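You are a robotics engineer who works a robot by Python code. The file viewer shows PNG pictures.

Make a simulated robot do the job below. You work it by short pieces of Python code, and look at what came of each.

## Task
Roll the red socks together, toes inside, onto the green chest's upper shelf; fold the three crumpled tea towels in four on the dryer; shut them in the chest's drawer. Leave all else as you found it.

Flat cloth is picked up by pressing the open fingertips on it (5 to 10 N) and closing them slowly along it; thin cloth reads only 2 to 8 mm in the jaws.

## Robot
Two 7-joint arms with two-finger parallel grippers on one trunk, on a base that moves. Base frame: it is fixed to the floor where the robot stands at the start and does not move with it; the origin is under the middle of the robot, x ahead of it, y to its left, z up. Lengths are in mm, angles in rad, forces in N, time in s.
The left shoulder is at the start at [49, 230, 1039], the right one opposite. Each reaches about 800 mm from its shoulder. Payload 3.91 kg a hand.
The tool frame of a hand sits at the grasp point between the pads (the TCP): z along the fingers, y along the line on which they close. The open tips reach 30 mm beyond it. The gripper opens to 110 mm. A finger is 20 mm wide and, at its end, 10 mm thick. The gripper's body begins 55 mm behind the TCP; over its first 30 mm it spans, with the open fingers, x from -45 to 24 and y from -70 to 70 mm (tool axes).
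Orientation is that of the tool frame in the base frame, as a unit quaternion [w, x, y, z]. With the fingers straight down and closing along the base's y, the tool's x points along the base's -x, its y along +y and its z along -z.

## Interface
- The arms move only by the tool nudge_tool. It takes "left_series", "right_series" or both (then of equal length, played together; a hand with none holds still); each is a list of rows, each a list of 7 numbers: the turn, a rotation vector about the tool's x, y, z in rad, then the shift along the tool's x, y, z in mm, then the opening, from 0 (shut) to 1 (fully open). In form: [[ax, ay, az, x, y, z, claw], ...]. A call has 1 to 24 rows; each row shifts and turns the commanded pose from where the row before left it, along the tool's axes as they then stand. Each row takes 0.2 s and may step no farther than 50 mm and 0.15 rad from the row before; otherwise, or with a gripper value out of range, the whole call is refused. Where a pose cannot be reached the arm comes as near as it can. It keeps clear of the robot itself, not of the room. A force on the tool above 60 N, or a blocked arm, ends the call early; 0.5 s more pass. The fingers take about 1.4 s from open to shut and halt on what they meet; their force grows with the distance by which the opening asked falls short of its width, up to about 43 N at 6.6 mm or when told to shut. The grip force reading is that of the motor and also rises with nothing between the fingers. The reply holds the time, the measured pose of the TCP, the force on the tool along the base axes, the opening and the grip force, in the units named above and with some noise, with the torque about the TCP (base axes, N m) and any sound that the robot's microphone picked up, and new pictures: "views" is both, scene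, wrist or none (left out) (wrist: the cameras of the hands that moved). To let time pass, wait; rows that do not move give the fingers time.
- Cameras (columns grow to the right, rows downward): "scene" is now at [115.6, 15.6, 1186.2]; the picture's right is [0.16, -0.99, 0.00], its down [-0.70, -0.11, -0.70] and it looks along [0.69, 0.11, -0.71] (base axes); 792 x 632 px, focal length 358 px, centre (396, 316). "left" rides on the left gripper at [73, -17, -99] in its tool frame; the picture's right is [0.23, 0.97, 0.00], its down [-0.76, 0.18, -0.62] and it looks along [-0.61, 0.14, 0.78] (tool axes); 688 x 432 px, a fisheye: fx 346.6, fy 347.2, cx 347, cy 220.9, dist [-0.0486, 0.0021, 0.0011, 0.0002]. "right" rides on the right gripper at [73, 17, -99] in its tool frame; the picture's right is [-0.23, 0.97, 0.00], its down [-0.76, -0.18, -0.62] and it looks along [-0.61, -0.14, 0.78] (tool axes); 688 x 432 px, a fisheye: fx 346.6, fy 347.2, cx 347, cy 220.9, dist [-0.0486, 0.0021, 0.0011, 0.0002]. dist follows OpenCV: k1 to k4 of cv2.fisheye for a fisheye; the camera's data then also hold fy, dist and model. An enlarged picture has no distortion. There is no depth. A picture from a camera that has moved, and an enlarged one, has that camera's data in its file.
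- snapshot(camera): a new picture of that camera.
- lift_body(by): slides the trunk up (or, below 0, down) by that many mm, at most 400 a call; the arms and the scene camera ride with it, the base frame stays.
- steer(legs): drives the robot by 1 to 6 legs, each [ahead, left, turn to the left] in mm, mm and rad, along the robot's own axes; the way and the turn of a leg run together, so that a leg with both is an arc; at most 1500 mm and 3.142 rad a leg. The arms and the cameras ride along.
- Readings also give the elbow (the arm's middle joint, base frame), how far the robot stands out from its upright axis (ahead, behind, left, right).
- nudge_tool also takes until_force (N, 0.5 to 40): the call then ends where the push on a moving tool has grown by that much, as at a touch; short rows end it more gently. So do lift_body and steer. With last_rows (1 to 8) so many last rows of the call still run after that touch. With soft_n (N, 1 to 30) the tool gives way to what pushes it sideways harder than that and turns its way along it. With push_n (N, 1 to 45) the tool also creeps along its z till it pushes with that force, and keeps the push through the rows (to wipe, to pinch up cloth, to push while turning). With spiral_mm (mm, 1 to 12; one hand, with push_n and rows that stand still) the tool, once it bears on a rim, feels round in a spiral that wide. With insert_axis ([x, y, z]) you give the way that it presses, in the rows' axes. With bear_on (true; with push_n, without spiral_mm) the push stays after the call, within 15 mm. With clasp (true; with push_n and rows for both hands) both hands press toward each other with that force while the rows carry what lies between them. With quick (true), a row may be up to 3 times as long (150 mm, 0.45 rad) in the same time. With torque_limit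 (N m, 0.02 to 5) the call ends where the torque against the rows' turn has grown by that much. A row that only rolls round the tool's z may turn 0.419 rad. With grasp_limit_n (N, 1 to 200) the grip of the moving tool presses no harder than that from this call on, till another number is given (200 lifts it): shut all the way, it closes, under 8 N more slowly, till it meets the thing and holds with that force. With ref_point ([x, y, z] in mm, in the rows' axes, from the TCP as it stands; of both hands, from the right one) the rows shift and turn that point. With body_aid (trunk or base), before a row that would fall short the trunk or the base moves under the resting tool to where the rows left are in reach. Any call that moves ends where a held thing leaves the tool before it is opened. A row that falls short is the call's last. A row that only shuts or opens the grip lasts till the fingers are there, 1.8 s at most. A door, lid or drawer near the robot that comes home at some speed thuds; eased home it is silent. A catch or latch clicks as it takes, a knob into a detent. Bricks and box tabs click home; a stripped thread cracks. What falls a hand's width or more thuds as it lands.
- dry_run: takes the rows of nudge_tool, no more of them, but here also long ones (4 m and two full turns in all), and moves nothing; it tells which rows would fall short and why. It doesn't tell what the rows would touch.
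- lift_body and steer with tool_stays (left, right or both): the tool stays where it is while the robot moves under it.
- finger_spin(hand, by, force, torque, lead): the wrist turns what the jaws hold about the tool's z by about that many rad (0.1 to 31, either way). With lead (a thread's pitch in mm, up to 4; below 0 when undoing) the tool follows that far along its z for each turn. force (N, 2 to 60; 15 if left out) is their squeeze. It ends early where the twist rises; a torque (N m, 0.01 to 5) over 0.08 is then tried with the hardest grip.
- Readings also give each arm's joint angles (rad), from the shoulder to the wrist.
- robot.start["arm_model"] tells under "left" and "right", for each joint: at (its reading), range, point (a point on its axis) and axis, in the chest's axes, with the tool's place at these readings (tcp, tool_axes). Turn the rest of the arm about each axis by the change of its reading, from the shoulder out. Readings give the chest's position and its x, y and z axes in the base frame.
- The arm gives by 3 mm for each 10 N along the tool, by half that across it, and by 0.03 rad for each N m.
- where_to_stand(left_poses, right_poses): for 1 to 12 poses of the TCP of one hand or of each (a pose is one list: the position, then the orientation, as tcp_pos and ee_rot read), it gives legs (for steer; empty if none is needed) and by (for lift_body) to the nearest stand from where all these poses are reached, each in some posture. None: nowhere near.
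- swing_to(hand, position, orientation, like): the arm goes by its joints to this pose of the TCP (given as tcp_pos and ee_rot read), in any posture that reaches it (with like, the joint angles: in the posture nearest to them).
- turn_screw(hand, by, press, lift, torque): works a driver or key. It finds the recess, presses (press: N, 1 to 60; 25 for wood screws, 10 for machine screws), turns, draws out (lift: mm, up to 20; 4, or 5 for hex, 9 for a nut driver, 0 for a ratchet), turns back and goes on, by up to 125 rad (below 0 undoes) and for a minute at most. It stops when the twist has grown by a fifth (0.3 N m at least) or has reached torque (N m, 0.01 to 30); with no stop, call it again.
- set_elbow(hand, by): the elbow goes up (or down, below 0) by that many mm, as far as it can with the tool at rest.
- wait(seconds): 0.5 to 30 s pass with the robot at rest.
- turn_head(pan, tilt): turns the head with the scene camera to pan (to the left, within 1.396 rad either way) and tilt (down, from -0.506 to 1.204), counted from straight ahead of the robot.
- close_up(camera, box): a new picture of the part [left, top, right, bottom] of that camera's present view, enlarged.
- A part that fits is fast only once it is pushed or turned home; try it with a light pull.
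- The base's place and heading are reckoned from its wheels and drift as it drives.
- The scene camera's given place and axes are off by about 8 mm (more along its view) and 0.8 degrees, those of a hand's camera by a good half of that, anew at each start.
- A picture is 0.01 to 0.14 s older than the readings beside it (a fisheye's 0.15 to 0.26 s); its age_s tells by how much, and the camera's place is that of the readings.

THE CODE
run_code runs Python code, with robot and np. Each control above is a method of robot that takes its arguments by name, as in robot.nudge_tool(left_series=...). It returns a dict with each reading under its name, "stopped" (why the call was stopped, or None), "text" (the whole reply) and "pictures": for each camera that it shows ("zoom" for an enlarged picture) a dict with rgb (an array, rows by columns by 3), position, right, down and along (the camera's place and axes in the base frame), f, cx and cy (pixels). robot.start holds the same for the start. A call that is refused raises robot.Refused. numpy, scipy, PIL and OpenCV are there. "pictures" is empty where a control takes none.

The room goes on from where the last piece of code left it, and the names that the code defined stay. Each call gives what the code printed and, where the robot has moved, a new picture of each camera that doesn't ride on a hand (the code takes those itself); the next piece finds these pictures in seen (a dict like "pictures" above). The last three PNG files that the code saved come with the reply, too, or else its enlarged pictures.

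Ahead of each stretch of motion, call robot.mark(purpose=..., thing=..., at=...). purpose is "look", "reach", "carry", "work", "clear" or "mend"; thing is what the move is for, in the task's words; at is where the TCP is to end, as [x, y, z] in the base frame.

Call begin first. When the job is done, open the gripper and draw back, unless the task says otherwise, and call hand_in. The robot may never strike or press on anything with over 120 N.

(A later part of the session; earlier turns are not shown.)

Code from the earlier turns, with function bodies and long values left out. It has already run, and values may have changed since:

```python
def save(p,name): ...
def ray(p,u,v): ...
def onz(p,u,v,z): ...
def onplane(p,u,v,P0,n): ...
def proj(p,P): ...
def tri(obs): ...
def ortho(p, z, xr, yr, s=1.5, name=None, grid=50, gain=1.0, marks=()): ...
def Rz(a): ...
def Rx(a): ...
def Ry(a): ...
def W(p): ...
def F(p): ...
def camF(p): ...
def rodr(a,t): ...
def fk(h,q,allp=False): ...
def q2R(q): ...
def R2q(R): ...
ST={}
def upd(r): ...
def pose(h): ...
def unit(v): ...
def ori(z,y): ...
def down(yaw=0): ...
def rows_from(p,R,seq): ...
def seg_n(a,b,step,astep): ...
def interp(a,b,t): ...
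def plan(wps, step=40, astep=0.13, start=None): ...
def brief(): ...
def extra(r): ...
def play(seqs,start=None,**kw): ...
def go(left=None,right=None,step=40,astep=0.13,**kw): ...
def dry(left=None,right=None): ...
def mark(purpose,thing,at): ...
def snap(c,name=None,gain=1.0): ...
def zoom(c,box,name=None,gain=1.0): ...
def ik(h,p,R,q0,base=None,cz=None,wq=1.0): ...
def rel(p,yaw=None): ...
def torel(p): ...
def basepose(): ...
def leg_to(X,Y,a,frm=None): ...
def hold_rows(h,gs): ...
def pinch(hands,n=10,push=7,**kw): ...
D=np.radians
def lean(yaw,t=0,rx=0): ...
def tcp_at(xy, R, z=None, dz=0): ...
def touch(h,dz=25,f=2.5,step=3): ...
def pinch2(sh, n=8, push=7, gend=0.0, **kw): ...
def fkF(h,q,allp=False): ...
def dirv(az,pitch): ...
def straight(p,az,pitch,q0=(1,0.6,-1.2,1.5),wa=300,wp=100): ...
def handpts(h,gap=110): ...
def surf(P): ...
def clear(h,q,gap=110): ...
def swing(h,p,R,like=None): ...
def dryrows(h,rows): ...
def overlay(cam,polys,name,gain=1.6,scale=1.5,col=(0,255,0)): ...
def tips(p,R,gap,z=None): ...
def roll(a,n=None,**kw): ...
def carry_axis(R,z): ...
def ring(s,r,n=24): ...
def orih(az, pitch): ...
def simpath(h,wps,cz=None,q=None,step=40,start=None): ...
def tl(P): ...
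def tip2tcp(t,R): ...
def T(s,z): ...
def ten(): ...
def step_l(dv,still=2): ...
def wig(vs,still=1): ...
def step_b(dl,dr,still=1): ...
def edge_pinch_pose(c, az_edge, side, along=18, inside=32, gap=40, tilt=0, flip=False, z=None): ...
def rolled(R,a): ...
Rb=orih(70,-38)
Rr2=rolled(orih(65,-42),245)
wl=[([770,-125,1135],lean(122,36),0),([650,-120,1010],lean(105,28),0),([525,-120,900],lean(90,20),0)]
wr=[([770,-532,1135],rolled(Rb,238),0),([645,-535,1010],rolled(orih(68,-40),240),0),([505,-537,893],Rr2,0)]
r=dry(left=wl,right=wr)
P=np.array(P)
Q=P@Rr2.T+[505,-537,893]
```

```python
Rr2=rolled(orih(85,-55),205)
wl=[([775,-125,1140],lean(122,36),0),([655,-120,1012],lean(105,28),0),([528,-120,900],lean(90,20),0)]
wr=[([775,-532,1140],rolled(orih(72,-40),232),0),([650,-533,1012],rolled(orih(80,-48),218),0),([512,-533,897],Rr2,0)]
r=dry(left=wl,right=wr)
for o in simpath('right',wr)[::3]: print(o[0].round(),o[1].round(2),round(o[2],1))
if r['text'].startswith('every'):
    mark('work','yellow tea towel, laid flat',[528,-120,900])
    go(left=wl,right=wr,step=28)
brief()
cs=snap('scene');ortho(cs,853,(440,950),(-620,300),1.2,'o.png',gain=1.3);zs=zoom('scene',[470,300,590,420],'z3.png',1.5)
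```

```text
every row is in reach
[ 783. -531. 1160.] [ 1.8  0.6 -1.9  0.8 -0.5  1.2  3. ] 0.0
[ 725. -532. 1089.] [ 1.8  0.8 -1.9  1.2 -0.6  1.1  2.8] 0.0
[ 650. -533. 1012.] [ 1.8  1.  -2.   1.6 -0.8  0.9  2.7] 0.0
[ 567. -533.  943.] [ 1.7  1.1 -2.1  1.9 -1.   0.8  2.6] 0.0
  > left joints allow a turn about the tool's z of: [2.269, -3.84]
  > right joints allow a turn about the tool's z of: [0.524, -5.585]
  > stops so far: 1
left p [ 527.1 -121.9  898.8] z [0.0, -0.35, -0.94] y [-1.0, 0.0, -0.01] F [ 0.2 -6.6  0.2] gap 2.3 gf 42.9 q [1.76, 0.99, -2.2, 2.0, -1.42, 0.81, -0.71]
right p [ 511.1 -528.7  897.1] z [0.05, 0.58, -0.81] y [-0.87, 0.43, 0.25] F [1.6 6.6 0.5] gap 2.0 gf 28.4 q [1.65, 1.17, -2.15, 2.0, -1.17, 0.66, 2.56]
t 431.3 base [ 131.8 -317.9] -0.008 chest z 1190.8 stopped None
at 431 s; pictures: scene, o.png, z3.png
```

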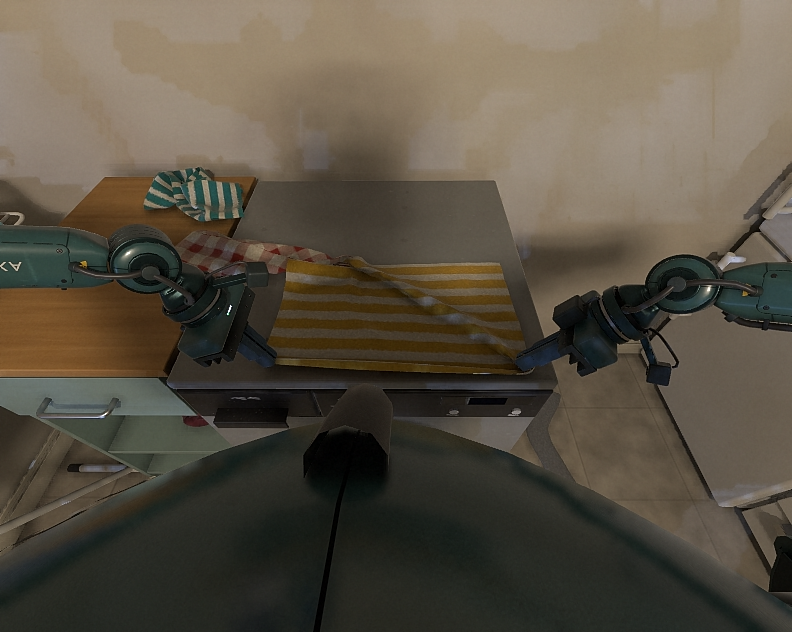

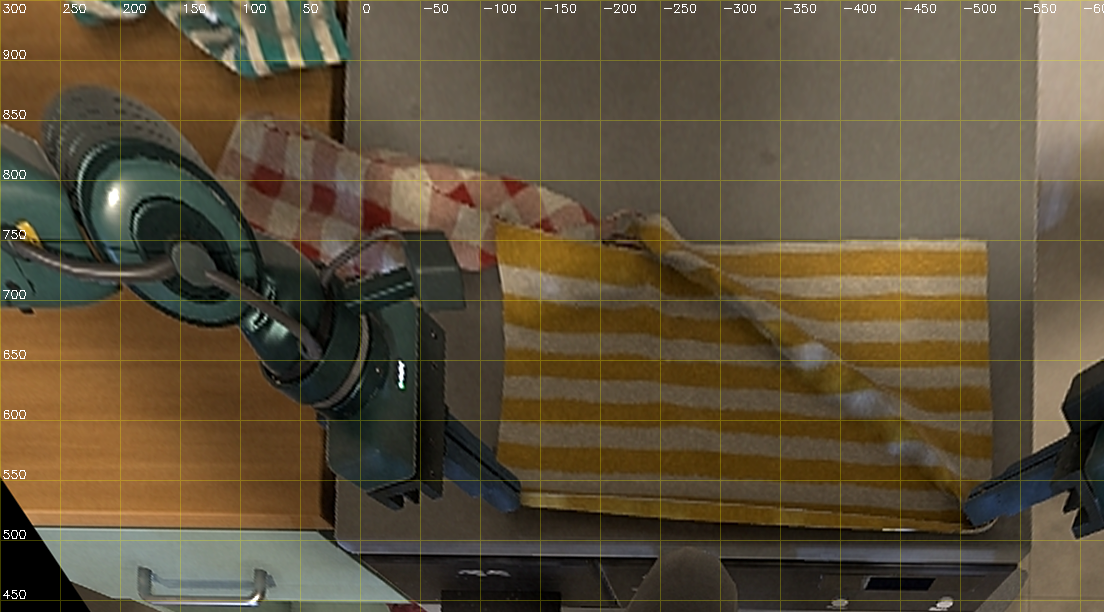

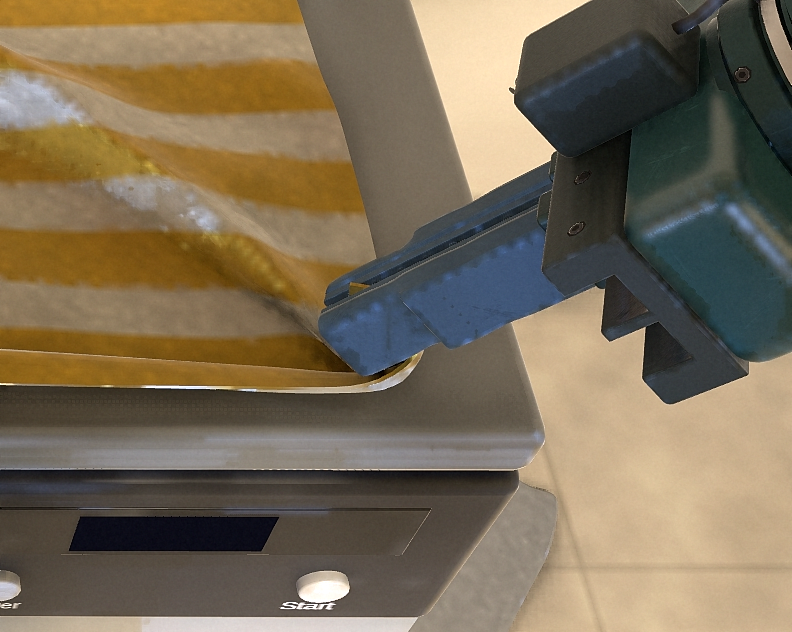

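```python
pr,Rr=pose('right')
mark('clear','right corner of the yellow tea towel',[520,-560,960])
go(right=[(pr+[0,5,0],Rr,0.12),(pr+[0,5,1],Rr,0.25),(pr+[0,0,3],Rr,0.3),(pr-Rr[:,2]*25+[0,0,8],Rr,0.3),(pr-Rr[:,2]*45+[0,0,20],Rr,0.33)],step=15)
zs=zoom('scene',[470,300,590,420],'z3.png',1.5)
cs=snap('scene');ortho(cs,853,(440,830),(-620,-50),1.8,'o.png',gain=1.3)
brief()
```

```text
> right joints allow a turn about the tool's z of: [0.524, -5.585]
  > stops so far: 1
left p [ 528.5 -119.3  899. ] z [0.0, -0.34, -0.94] y [-1.0, 0.0, -0.0] F [ 0.5 -0.2  0.2] gap 2.3 gf 43.1 q [1.76, 0.99, -2.2, 2.0, -1.42, 0.82, -0.7]
right p [ 509.6 -557.3  952.8] z [0.06, 0.58, -0.82] y [-0.87, 0.43, 0.24] F [1.2 0.2 0.1] gap 36.0 gf 0.1 q [1.82, 1.3, -2.13, 2.04, -1.11, 0.85, 2.54]
t 433.5 base [ 131.8 -317.9] -0.008 chest z 1190.2 stopped None
at 433 s; pictures: scene, z3.png, o.png
```

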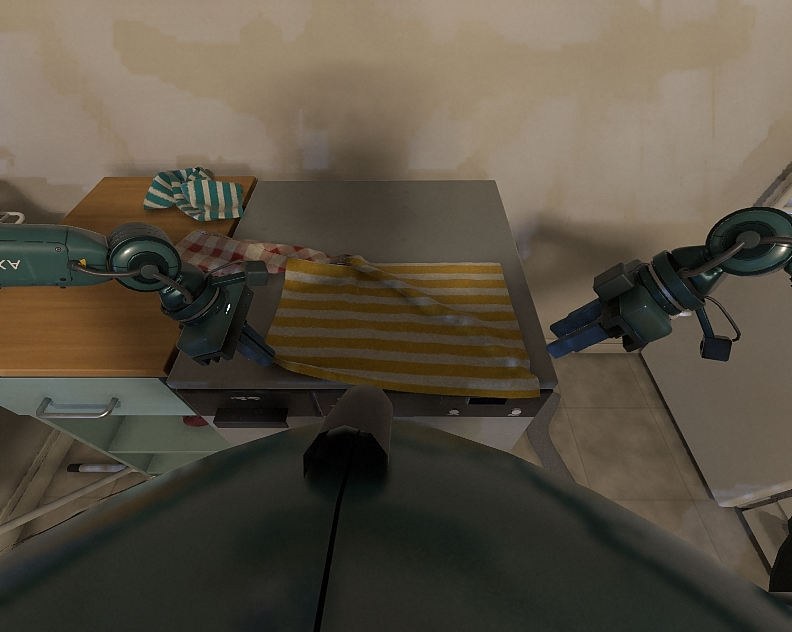

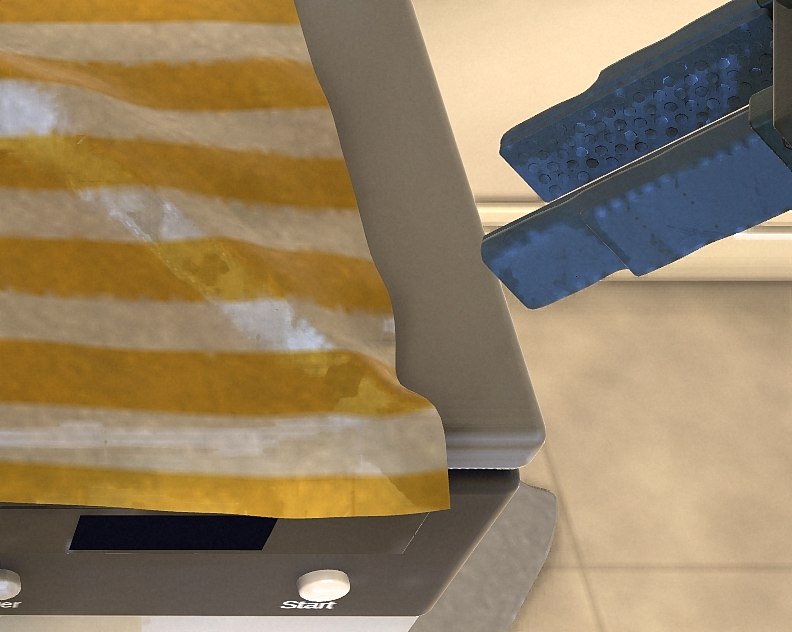

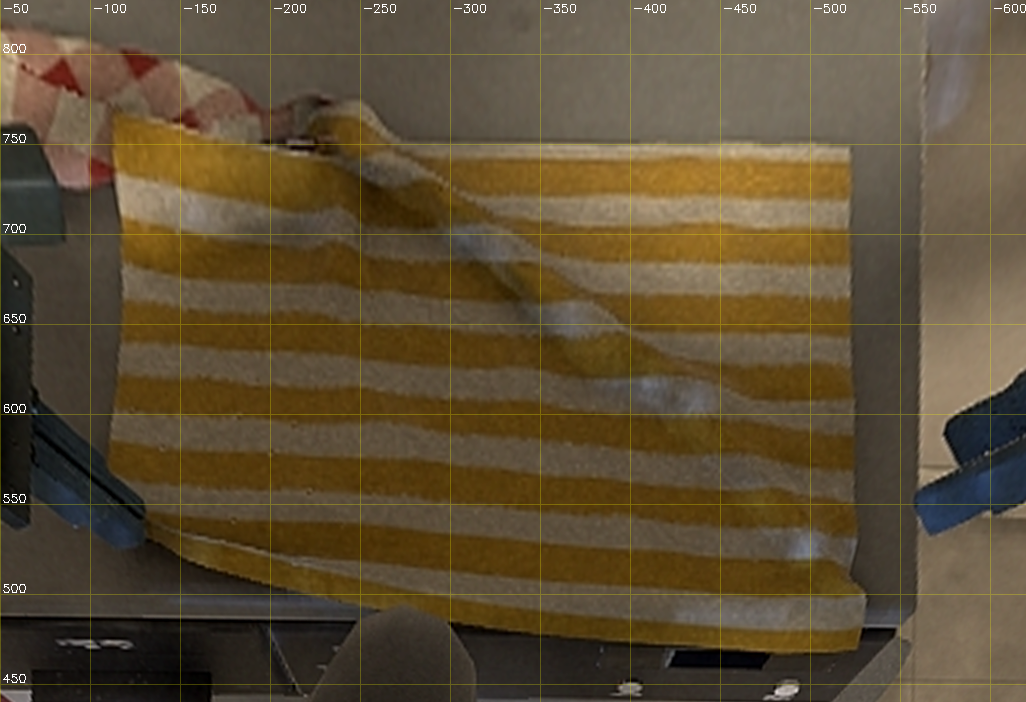

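```python
c=np.array([468,-527.])
p,R,s=edge_pinch_pose(c,90,-1,along=14,inside=35,gap=44,tilt=18);print(p,s)
wr=[([505,-545,965],rolled(orih(88,-62),130),0.36),([492,-530,950],rolled(orih(90,-68),55),0.4),(p+[0,0,40],R,0.4)]
r=dry(right=wr)
for o in simpath('right',wr)[::4]: print(o[0].round(),o[1].round(2),round(o[2],1))
if r['text'].startswith('every'):
    mark('reach','right corner of the yellow tea towel',p)
    go(right=wr,step=30,astep=0.148)
brief()
cr=snap('right','r.png',1.4);ortho(cr,853,(430,600),(-590,-420),4,'o.png',gain=1.5,grid=25)
```

```text
[ 481.  -513.7  883.3] 1
every row is in reach
[ 509. -556.  954.] [ 1.8  1.3 -2.1  2.1 -1.1  0.9  2.5] 0.0
[ 508. -552.  958.] [ 1.8  1.3 -2.1  2.1 -1.2  0.9  2. ] 0.0
[ 506. -547.  963.] [ 1.8  1.2 -2.   2.1 -1.2  1.   1.6] 0.0
[ 503. -542.  962.] [ 1.8  1.2 -2.   2.1 -1.3  1.   1.2] 0.0
[ 498. -537.  957.] [ 1.8  1.2 -2.   2.1 -1.3  1.   0.8] 0.0
[ 493. -531.  951.] [ 1.8  1.2 -2.   2.1 -1.4  1.   0.4] 0.0
[ 488. -524.  940.] [ 1.7  1.1 -2.   2.2 -1.5  1.  -0.1] 0.0
[ 482. -516.  927.] [ 1.7  1.1 -2.   2.2 -1.5  1.  -0.5] 0.0
  > right joints allow a turn about the tool's z of: [2.094, -3.84]
  > stops so far: 1
  > right joints allow a turn about the tool's z of: [3.491, -2.443]
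  > stops so far: 1
left p [ 528.3 -119.1  898.8] z [0.0, -0.34, -0.94] y [-1.0, 0.0, -0.0] F [ 0.7 -0.3 -0.2] gap 2.3 gf 42.9 q [1.75, 0.99, -2.19, 2.0, -1.43, 0.82, -0.7]
right p [ 481.5 -514.1  923.3] z [-0.01, 0.31, -0.95] y [1.0, 0.01, -0.0] F [0.7 0.1 0.4] gap 44.9 gf 0.1 q [1.67, 1.1, -2.0, 2.18, -1.56, 1.0, -0.57]
t 440.1 base [ 131.8 -317.9] -0.008 chest z 1191.6 stopped None
at 440 s; pictures: scene, r.png, o.png
```

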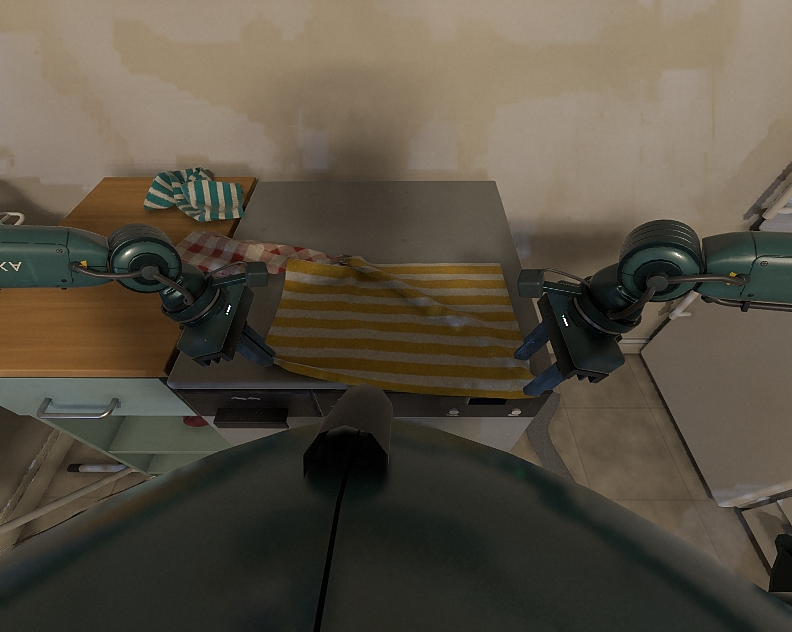

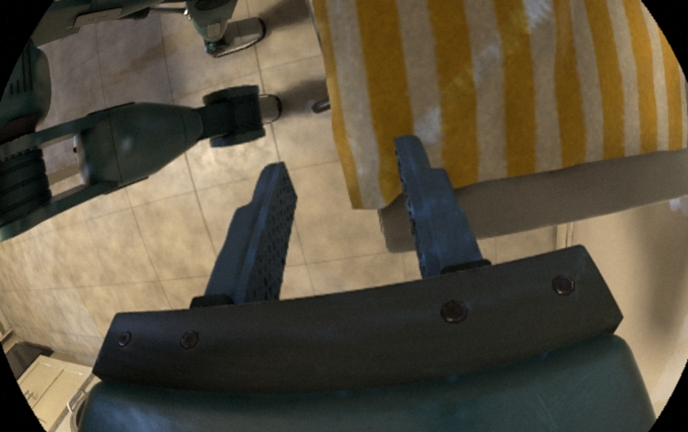

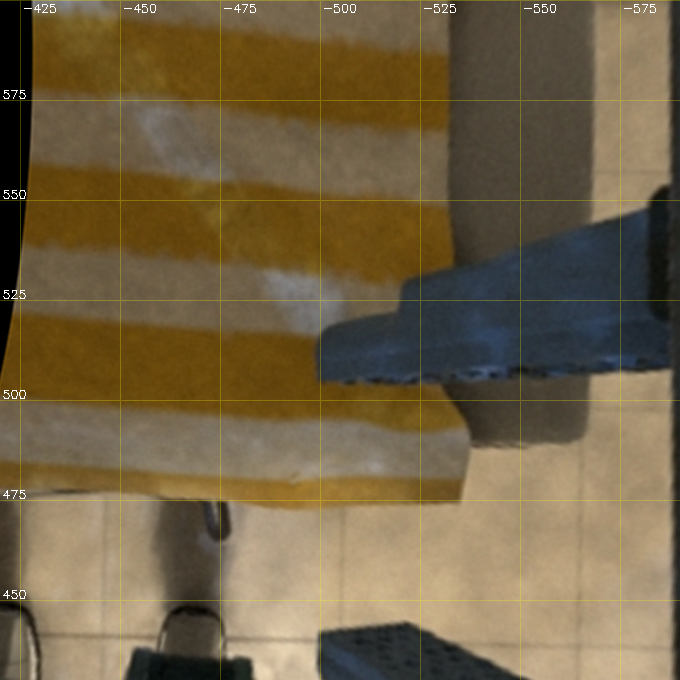

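```python
p=p+[0,-7,0]
go(right=[(p+[0,0,7],R,0.4)],step=20)
touch('right',dz=14,f=2.5)
pr,Rr=pose('right')
v=Rr.T@np.array([7.,0,0])
r=upd(robot.nudge_tool(right_series=[[0,0,0,*[float(x) for x in v],0.4]]*6,push_n=4));extra(r)
cr=snap('right','r0.png',1.4);print(pose('right')[0])
pinch2({'right':s},n=7,push=7)
brief()
cr=snap('right','r.png',1.4)
```

```text
> right joints allow a turn about the tool's z of: [3.491, -2.443]
  > stops so far: 1
  > right joints allow a turn about the tool's z of: [3.491, -2.443]
  > stops so far: 1
  > stopped in row 5 (right hand): the force on the tool changed by as much as was asked; the commanded pose now lies on the row's line, as far along as the tool got
STOPPED stopped in row 5 (right hand): the force on the tool changed by as much as was asked; the commanded pose now lies on the row's line, as far along as the tool got
touch right [ 481.  -520.6  881.9] [ 0.7 -0.1  1.3]
  > right joints allow a turn about the tool's z of: [3.665, -2.269]
  > stops so far: 1
[ 522.9 -520.   881.7]
  > right joints allow a turn about the tool's z of: [3.665, -2.269]
  > stops so far: 1
left p [ 528.2 -119.1  899.3] z [0.01, -0.34, -0.94] y [-1.0, 0.0, -0.01] F [ 0.6 -0.2 -0.3] gap 2.3 gf 43.0 q [1.75, 0.99, -2.19, 2.0, -1.43, 0.82, -0.7]
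right p [ 541.5 -519.5  881.6] z [0.0, 0.31, -0.95] y [1.0, -0.0, 0.0] F [-0.9  0.8  7. ] gap 2.3 gf 43.6 q [1.57, 0.96, -2.0, 1.9, -1.5, 0.92, -0.72]
t 445.9 base [ 131.8 -317.9] -0.008 chest z 1192.1 stopped None
at 446 s; pictures: scene, r0.png, r.png
```

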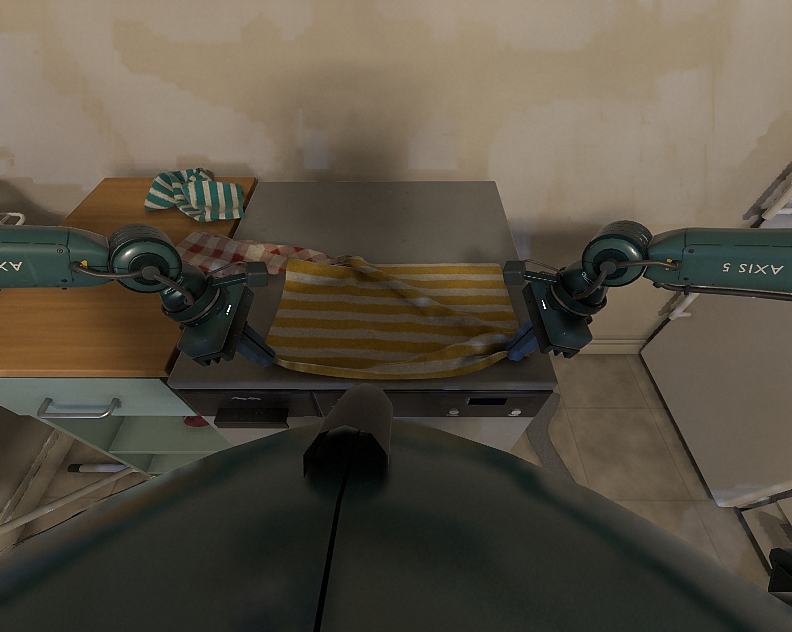

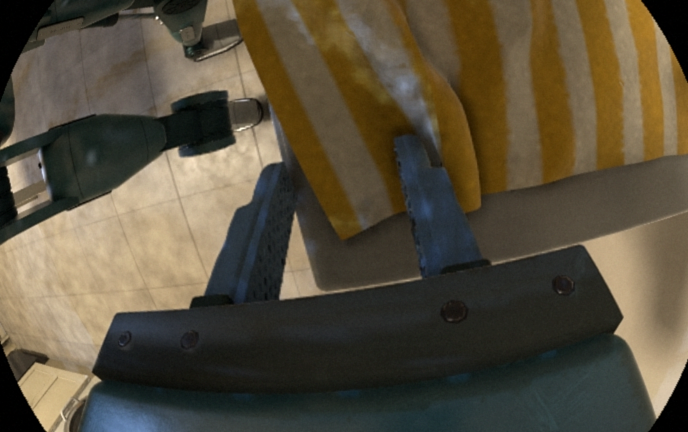

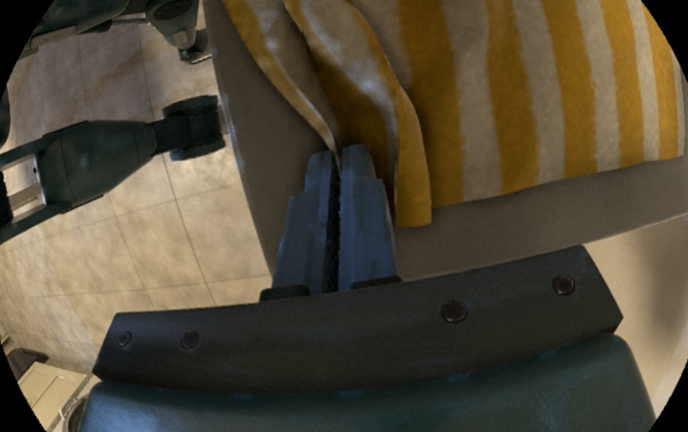

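```python
RL=lean(90,20);RR=lean(-90,18)
wl=[([520,-122,925],RL,0),([470,-128,940],RL,0),([415,-132,945],RL,0)]
wr=[([525,-525,925],RR,0),([470,-532,940],RR,0),([415,-536,945],RR,0)]
r=dry(left=wl,right=wr)
if r['text'].startswith('every'):
    mark('work','yellow tea towel, first fold',[415,-132,945])
    go(left=wl,right=wr,step=20)
brief()
cs=snap('scene');ortho(cs,853,(440,880),(-620,100),1.5,'o.png',gain=1.3)
uv=proj(cs,np.array([660,-215,860.]));zs=zoom('scene',[uv[0]-70,uv[1]-55,uv[0]+70,uv[1]+55],'z3.png',1.5)
```

```text
every row is in reach
  > left joints allow a turn about the tool's z of: [2.618, -3.316]
  > right joints allow a turn about the tool's z of: [3.491, -2.443]
  > stops so far: 1
left p [ 415.2 -131.9  944.9] z [-0.0, -0.34, -0.94] y [-1.0, -0.0, 0.0] F [ 0.8 -0.1 -0.4] gap 2.3 gf 43.1 q [1.81, 1.23, -2.14, 2.46, -1.66, 0.96, -0.39]
right p [ 415.8 -536.4  942.8] z [-0.01, 0.31, -0.95] y [1.0, 0.0, -0.01] F [0.9 0.1 0. ] gap 2.3 gf 43.1 q [1.67, 1.34, -1.98, 2.42, -1.62, 1.08, -0.55]
t 448.3 base [ 131.8 -317.9] -0.008 chest z 1192.7 stopped None
at 449 s; pictures: scene, o.png, z3.png
```

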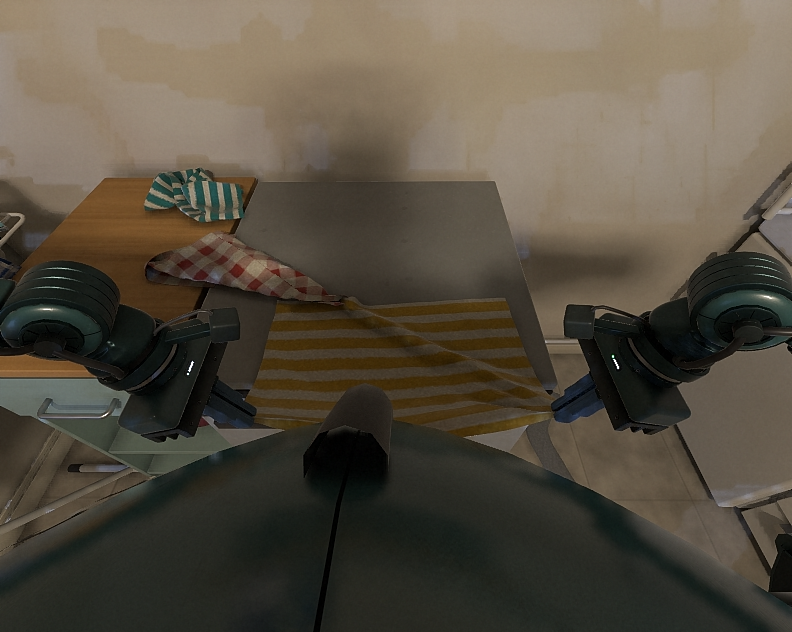

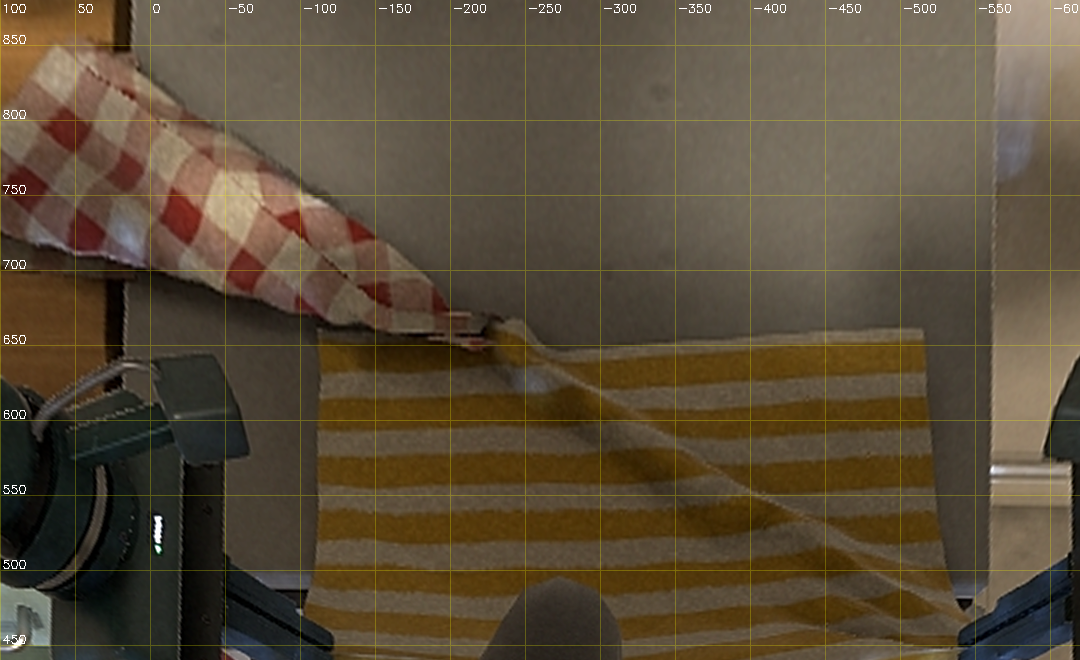

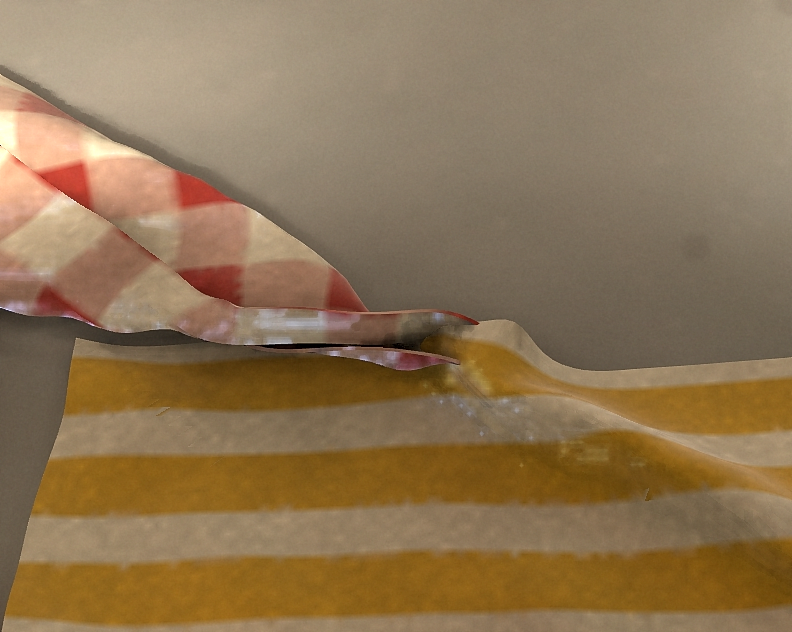

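```python
def tipw(x,y,h,R): return np.array([x,y,852+h])-R@np.array([0,0,30.])
arc=[(468,84,0),(520,97,5),(570,82,12),(604,50,18),(618,16,20)]
wl=[];wr=[]
for i,(x,h,a) in enumerate(arc):
    t=(i+1)/len(arc)
    Rl=lean(90,20,-a);Rr=lean(-90,18,a)
    wl.append((tipw(x-3*t,-142+17*t,h,Rl),Rl,0));wr.append((tipw(x+2*t,-527+17*t,h,Rr),Rr,0))
print(wl[-1][0],wr[-1][0])
r=dry(left=wl,right=wr)
if r['text'].startswith('every'):
    mark('work','yellow tea towel, first fold',wl[-1][0])
    go(left=wl,right=wr,step=18)
brief()
cs=snap('scene');ortho(cs,856,(440,780),(-620,0),1.7,'o.png',gain=1.3)
cl=snap('left','l.png',1.4);cr=snap('right','r.png',1.4)
```

```text
[ 625.3 -115.4  894.5] [ 630.3 -518.7  894.8]
every row is in reach
  > left joints allow a turn about the tool's z of: [1.745, -4.363]
  > right joints allow a turn about the tool's z of: [4.363, -1.745]
  > stops so far: 1
left p [ 624.7 -117.2  895.1] z [-0.34, -0.32, -0.89] y [-0.94, 0.11, 0.32] F [ 1. -0.  0.] gap 2.0 gf 42.7 q [1.54, 0.64, -1.97, 1.23, -0.96, 1.32, -1.21]
right p [ 630.4 -519.9  894.9] z [-0.33, 0.29, -0.9] y [0.94, 0.11, -0.32] F [ 0.3 -0.2  0. ] gap 2.3 gf 42.9 q [1.49, 0.59, -1.88, 1.16, -1.04, 1.39, -1.2]
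t 452.6 base [ 131.8 -317.9] -0.008 chest z 1191.9 stopped None
at 453 s; pictures: scene, o.png, l.png, r.png
```

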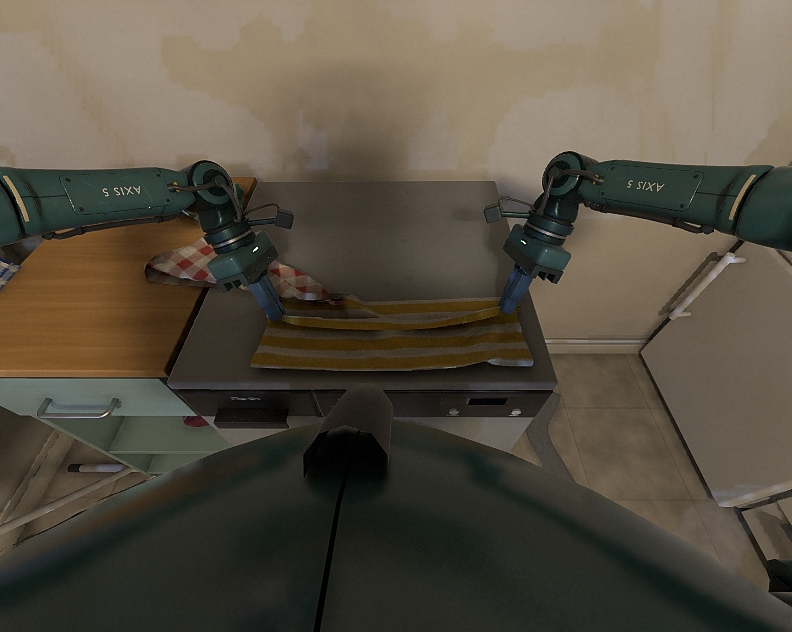

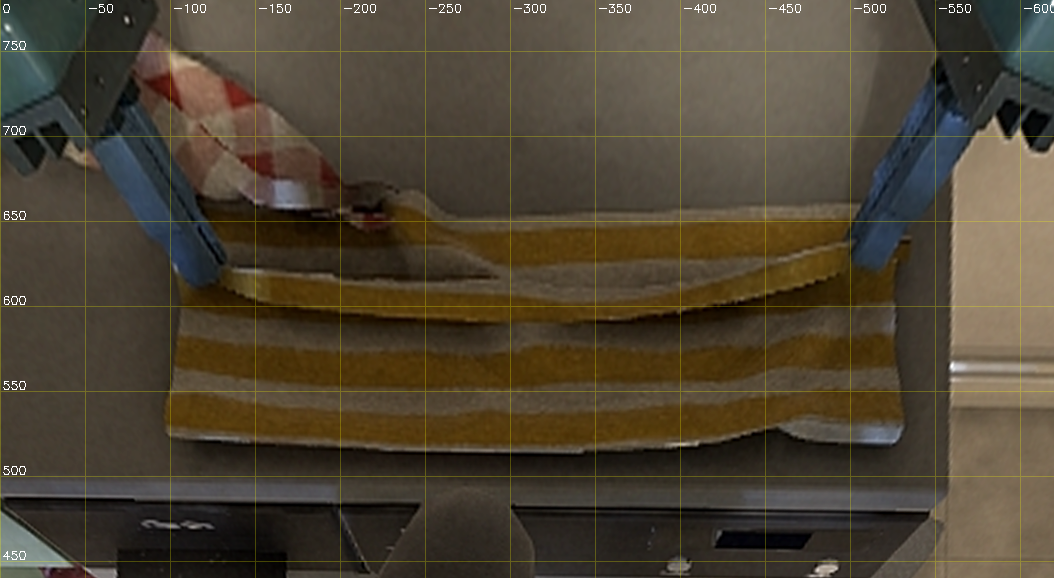

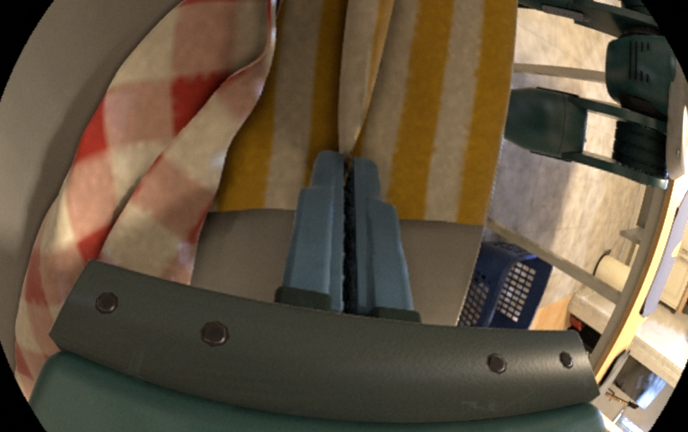

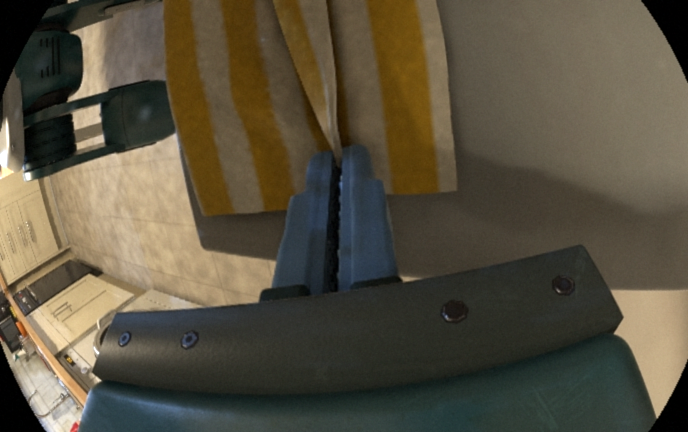

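```python
Rl=lean(90,20,-32);Rr=lean(-90,18,32)
a=tipw(621,-119,13,Rl);b=tipw(624,-517,13,Rr)
go(left=[(a,Rl,0)],right=[(b,Rr,0)],step=10)
print(F(ST['left_ft_force']),F(ST['right_ft_force']))
cs=snap('scene');ortho(cs,856,(480,720),(-620,0),1.5,'o0.png',gain=1.3)
mark('clear','yellow tea towel',a+[40,10,50])
go(left=[(a+[0,-3,2],Rl,0.12),(a+[3,-3,5],Rl,0.25),(a+[14,0,18],Rl,0.3),(a+[30,12,48],lean(90,20,-20),0.33)],
   right=[(b+[0,3,2],Rr,0.12),(b+[3,3,5],Rr,0.25),(b+[14,0,18],Rr,0.3),(b+[30,-12,48],lean(-90,18,20),0.33)],step=12)
brief()
cs=snap('scene');ortho(cs,856,(480,720),(-620,0),1.7,'o.png',gain=1.3)
```

```text
> left joints allow a turn about the tool's z of: [1.571, -4.538]
  > right joints allow a turn about the tool's z of: [4.538, -1.571]
  > stops so far: 1
[ 1.3 -2.8 -0.6] [ 0.3  2.1 -0.6]
  > left joints allow a turn about the tool's z of: [1.745, -4.538]
  > right joints allow a turn about the tool's z of: [4.538, -1.745]
  > stops so far: 1
left p [667.1 -97.3 936.2] z [-0.35, -0.32, -0.88] y [-0.94, 0.12, 0.33] F [ 1.2 -0.2 -0.3] gap 36.8 gf 0.1 q [1.59, 0.55, -1.96, 0.96, -0.89, 1.5, -1.33]
right p [ 669.5 -537.4  938.4] z [-0.34, 0.29, -0.89] y [0.94, 0.1, -0.33] F [ 0.7 -0.1 -0.2] gap 35.7 gf 0.0 q [1.54, 0.51, -1.84, 0.92, -1.01, 1.56, -1.3]
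t 456.3 base [ 131.8 -317.9] -0.008 chest z 1192.0 stopped None
at 456 s; pictures: scene, o0.png, o.png
```

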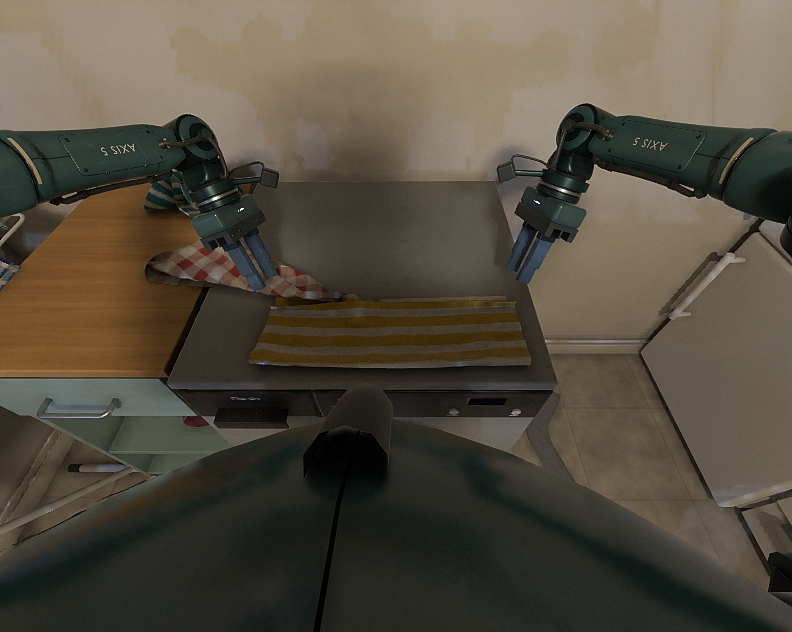

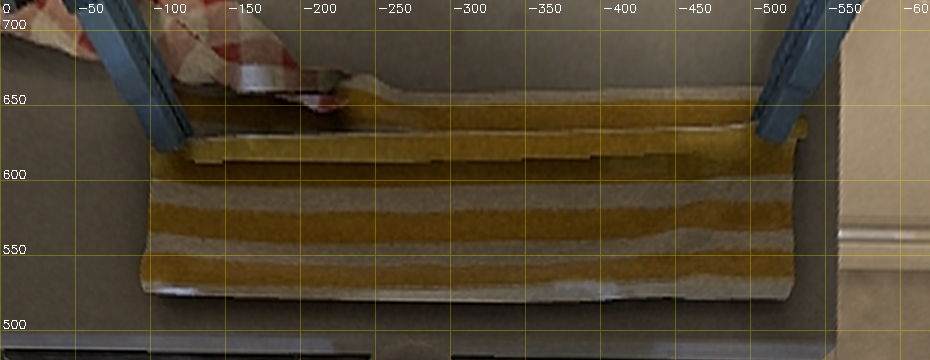

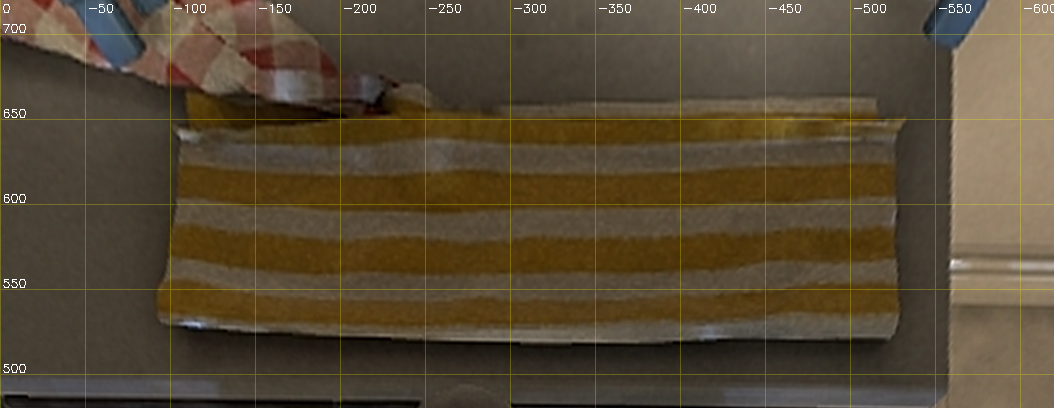

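```python
p,R,s=edge_pinch_pose(np.array([588,-533.]),0,+1,along=0,inside=40,gap=50,tilt=20);print(p,s,R.round(2))
wl=[([630,-280,1000],lean(135,22,-5),0.42),(p+[0,0,60],R,50/110)]
wr=[([620,-660,1010],lean(-90,25,5),0.35),([560,-760,1040],lean(-100,30,0),0.35)]
r=dry(left=wl,right=wr)
for o in simpath('left',wl)[::3]: print(o[0].round(),o[1].round(2),round(o[2],1),o[4].round())
if r['text'].startswith('every'):
    mark('reach','end of the yellow tea towel',p)
    go(left=wl,right=wr,step=40)
brief()
cl=snap('left','l.png',1.4);ortho(cl,856,(480,700),(-600,-400),3.5,'o.png',gain=1.5,grid=25)
```

```text
[ 586.2 -518.   883.3] -1 [[ 0.9 -0.   0.3]
 [-0.  -1.  -0. ]
 [ 0.3  0.  -0.9]]
every row is in reach
[ 662. -120.  944.] [ 1.6  0.6 -2.   1.1 -0.9  1.4 -1.1] 0.0 [ 454.   64. 1200.]
[ 649. -189.  968.] [ 1.8  0.6 -2.   1.5 -1.   1.1 -0.6] 0.0 [ 446.   72. 1233.]
[ 635. -257.  992.] [ 1.9  0.5 -2.1  1.7 -1.2  0.8  0.1] 0.0 [ 452.   40. 1281.]
[ 617. -348.  984.] [ 2.   0.1 -2.2  1.7 -1.4  0.7  0.9] 0.0 [ 467.  -65. 1319.]
[ 599. -450.  959.] [ 2.  -0.3 -2.2  1.4 -1.3  0.8  1.4] 0.0 [ 457. -190. 1301.]
  > left joints allow a turn about the tool's z of: [4.538, -1.571]
  > right joints allow a turn about the tool's z of: [4.363, -1.571]
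  > stops so far: 1
left p [ 588.1 -517.5  943.3] z [0.35, 0.0, -0.94] y [0.0, -1.0, 0.0] F [-0.4 -0.   0.4] gap 49.3 gf 0.1 q [1.57, -0.41, -1.84, 1.01, -1.78, 1.3, 1.51]
right p [ 560.1 -760.9 1038.3] z [0.08, 0.5, -0.86] y [0.99, -0.17, -0.0] F [ 1.3 -0.1  0.3] gap 38.9 gf 0.1 q [1.8, 1.41, -1.81, 1.46, -1.01, 1.46, -1.39]
t 460.1 base [ 131.8 -317.9] -0.008 chest z 1191.4 stopped None
at 460 s; pictures: scene, l.png, o.png
```

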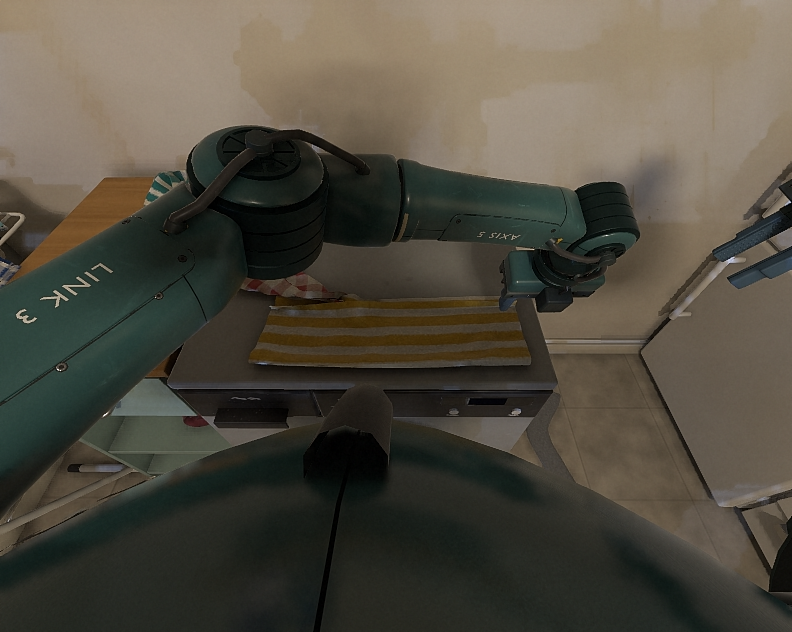

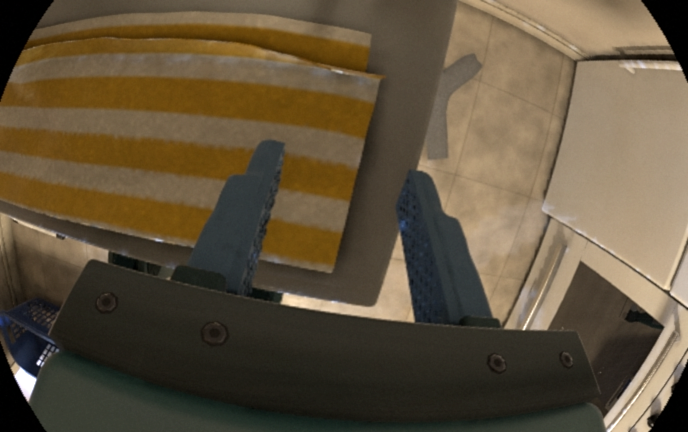

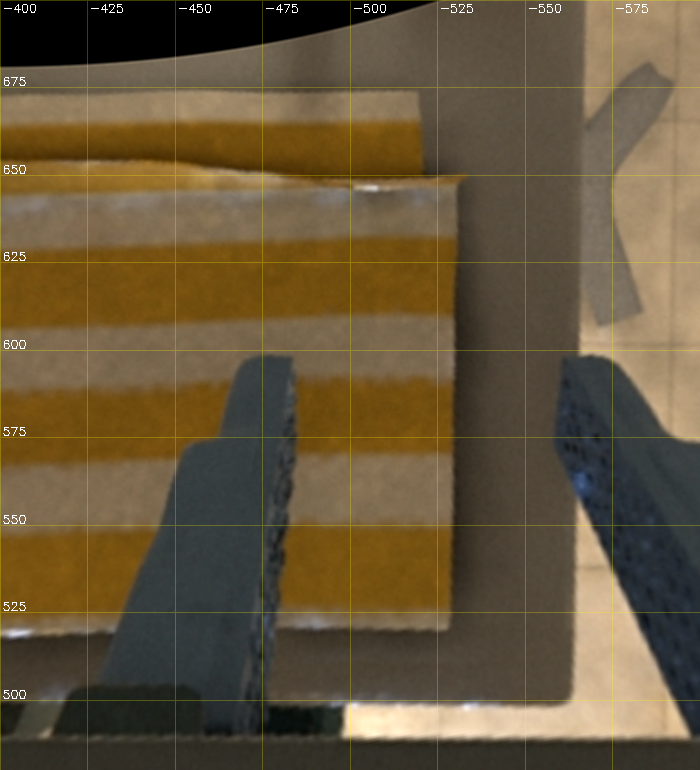

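```python
p,R,s=edge_pinch_pose(np.array([597,-529.]),0,+1,along=0,inside=40,gap=50,tilt=20)
go(left=[(p+[0,0,10],R,50/110)],step=25)
touch('left',dz=16,f=2.5)
pinch2({'left':s},n=8,push=7)
print(ST['left_finger_gap'],ST['left_grip_force'])
pl,Rl=pose('left')
mark('work','yellow tea towel, second fold',[590,-135,895])
go(left=[(pl+[0,6,45],Rl,0)],step=20)
brief()
cl=snap('left','l.png',1.4);zs=zoom('scene',[430,250,590,380],'z3.png',1.5)
```

```text
> left joints allow a turn about the tool's z of: [4.363, -1.571]
  > stops so far: 1
  > left joints allow a turn about the tool's z of: [4.363, -1.571]
  > stops so far: 1
  > stopped in row 6 (left hand): the force on the tool changed by as much as was asked; the commanded pose now lies on the row's line, as far along as the tool got
STOPPED stopped in row 6 (left hand): the force on the tool changed by as much as was asked; the commanded pose now lies on the row's line, as far along as the tool got
touch left [ 594.6 -514.2  884.3] [-0.3 -0.1  0.9]
  > left joints allow a turn about the tool's z of: [4.538, -1.745]
  > stops so far: 1
2.3 43.0
  > left joints allow a turn about the tool's z of: [4.538, -1.745]
  > stops so far: 1
left p [ 596.3 -485.7  925.4] z [0.35, 0.0, -0.94] y [-0.0, -1.0, -0.0] F [-0.1  0.1  0. ] gap 2.3 gf 43.1 q [1.43, -0.28, -1.71, 1.13, -2.01, 1.39, 1.49]
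right p [ 560.4 -760.8 1038.6] z [0.08, 0.5, -0.86] y [0.99, -0.17, -0.0] F [ 1.3 -0.1  0.1] gap 38.9 gf 0.2 q [1.8, 1.4, -1.81, 1.46, -1.01, 1.46, -1.39]
t 466.3 base [ 131.8 -317.9] -0.008 chest z 1192.0 stopped None
at 466 s; pictures: scene, l.png, z3.png
```

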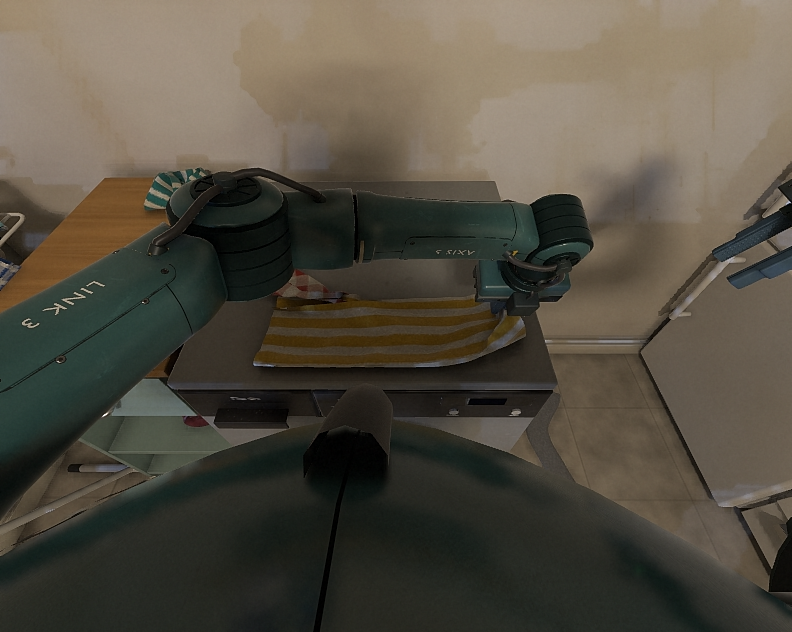

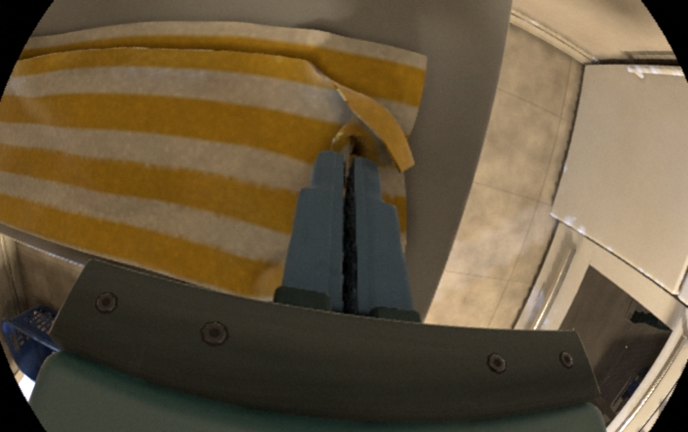

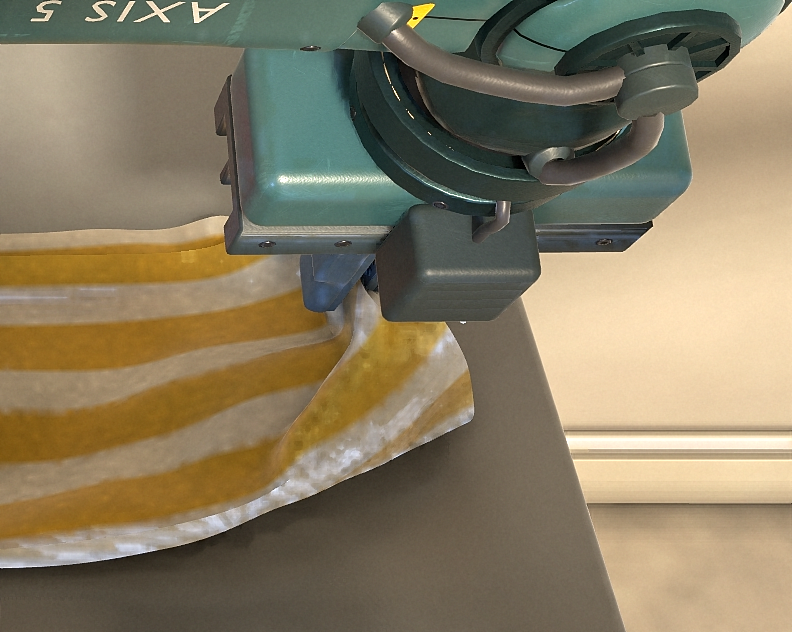

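```python
print([k for k in ST.keys() if 'left' in k])
mark('mend','end of the yellow tea towel',[595,-514,884])
R0=lean(180,20)
def tiltR(R,n,deg):
    # turn R about the horizontal axis so that the finger on the -n side (outer) is lower by deg; n: unit xy vector from outer to inner
    ax=np.array([-n[1],n[0],0.]);from scipy.spatial.transform import Rotation as Ro
    return Ro.from_rotvec(-ax*D(deg)).as_matrix()@R
n=np.array([0,1.]);Rt=tiltR(R0,n,3);print((Rt@[0,1,0]).round(3))
pl=tcp_at((597,-492),R0)
go(left=[(pl+[0,-2,14],R0,0),(pl+[0,-6,13],R0,0.15),(pl+[0,-16,14],R0,0.35),(pl+[0,-22,15],R0,52/110),(None,None,52/110),(None,None,52/110)],step=15)
brief()
cl=snap('left','l.png',1.4);ortho(cl,856,(480,700),(-600,-400),3.5,'o.png',gain=1.5,grid=25)
```

```text
['left_tcp_pos', 'left_ee_rot', 'left_ft_force', 'left_torque', 'left_finger_gap', 'left_grip_force', 'left_joint angles', 'left_elbow', 'trunk travel left (down, up)', "left joints allow a turn about the tool's z of", 'left_mean force', 'stopped in row 6 (left hand)', 'left hand out of reach, approached as far as the arm can', 'stopped in row 11 (left hand)', 'stopped in row 9 (left hand)', 'stopped in row 4 (left hand)']
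[-0.  -1.  -0.1]
  > left joints allow a turn about the tool's z of: [4.363, -1.571]
  > stops so far: 1
left p [ 595.4 -514.   898.4] z [0.34, -0.01, -0.94] y [0.0, -1.0, 0.01] F [-0.6  0.  -0.1] gap 52.2 gf 0.1 q [1.37, -0.4, -1.73, 0.94, -2.02, 1.33, 1.45]
right p [ 560.4 -760.7 1038.5] z [0.08, 0.5, -0.86] y [0.99, -0.17, -0.0] F [ 1.  -0.2  0.4] gap 38.9 gf 0.1 q [1.8, 1.41, -1.81, 1.46, -1.01, 1.46, -1.39]
t 467.8 base [ 131.8 -317.9] -0.008 chest z 1192.1 stopped None
at 468 s; pictures: scene, l.png, o.png
```

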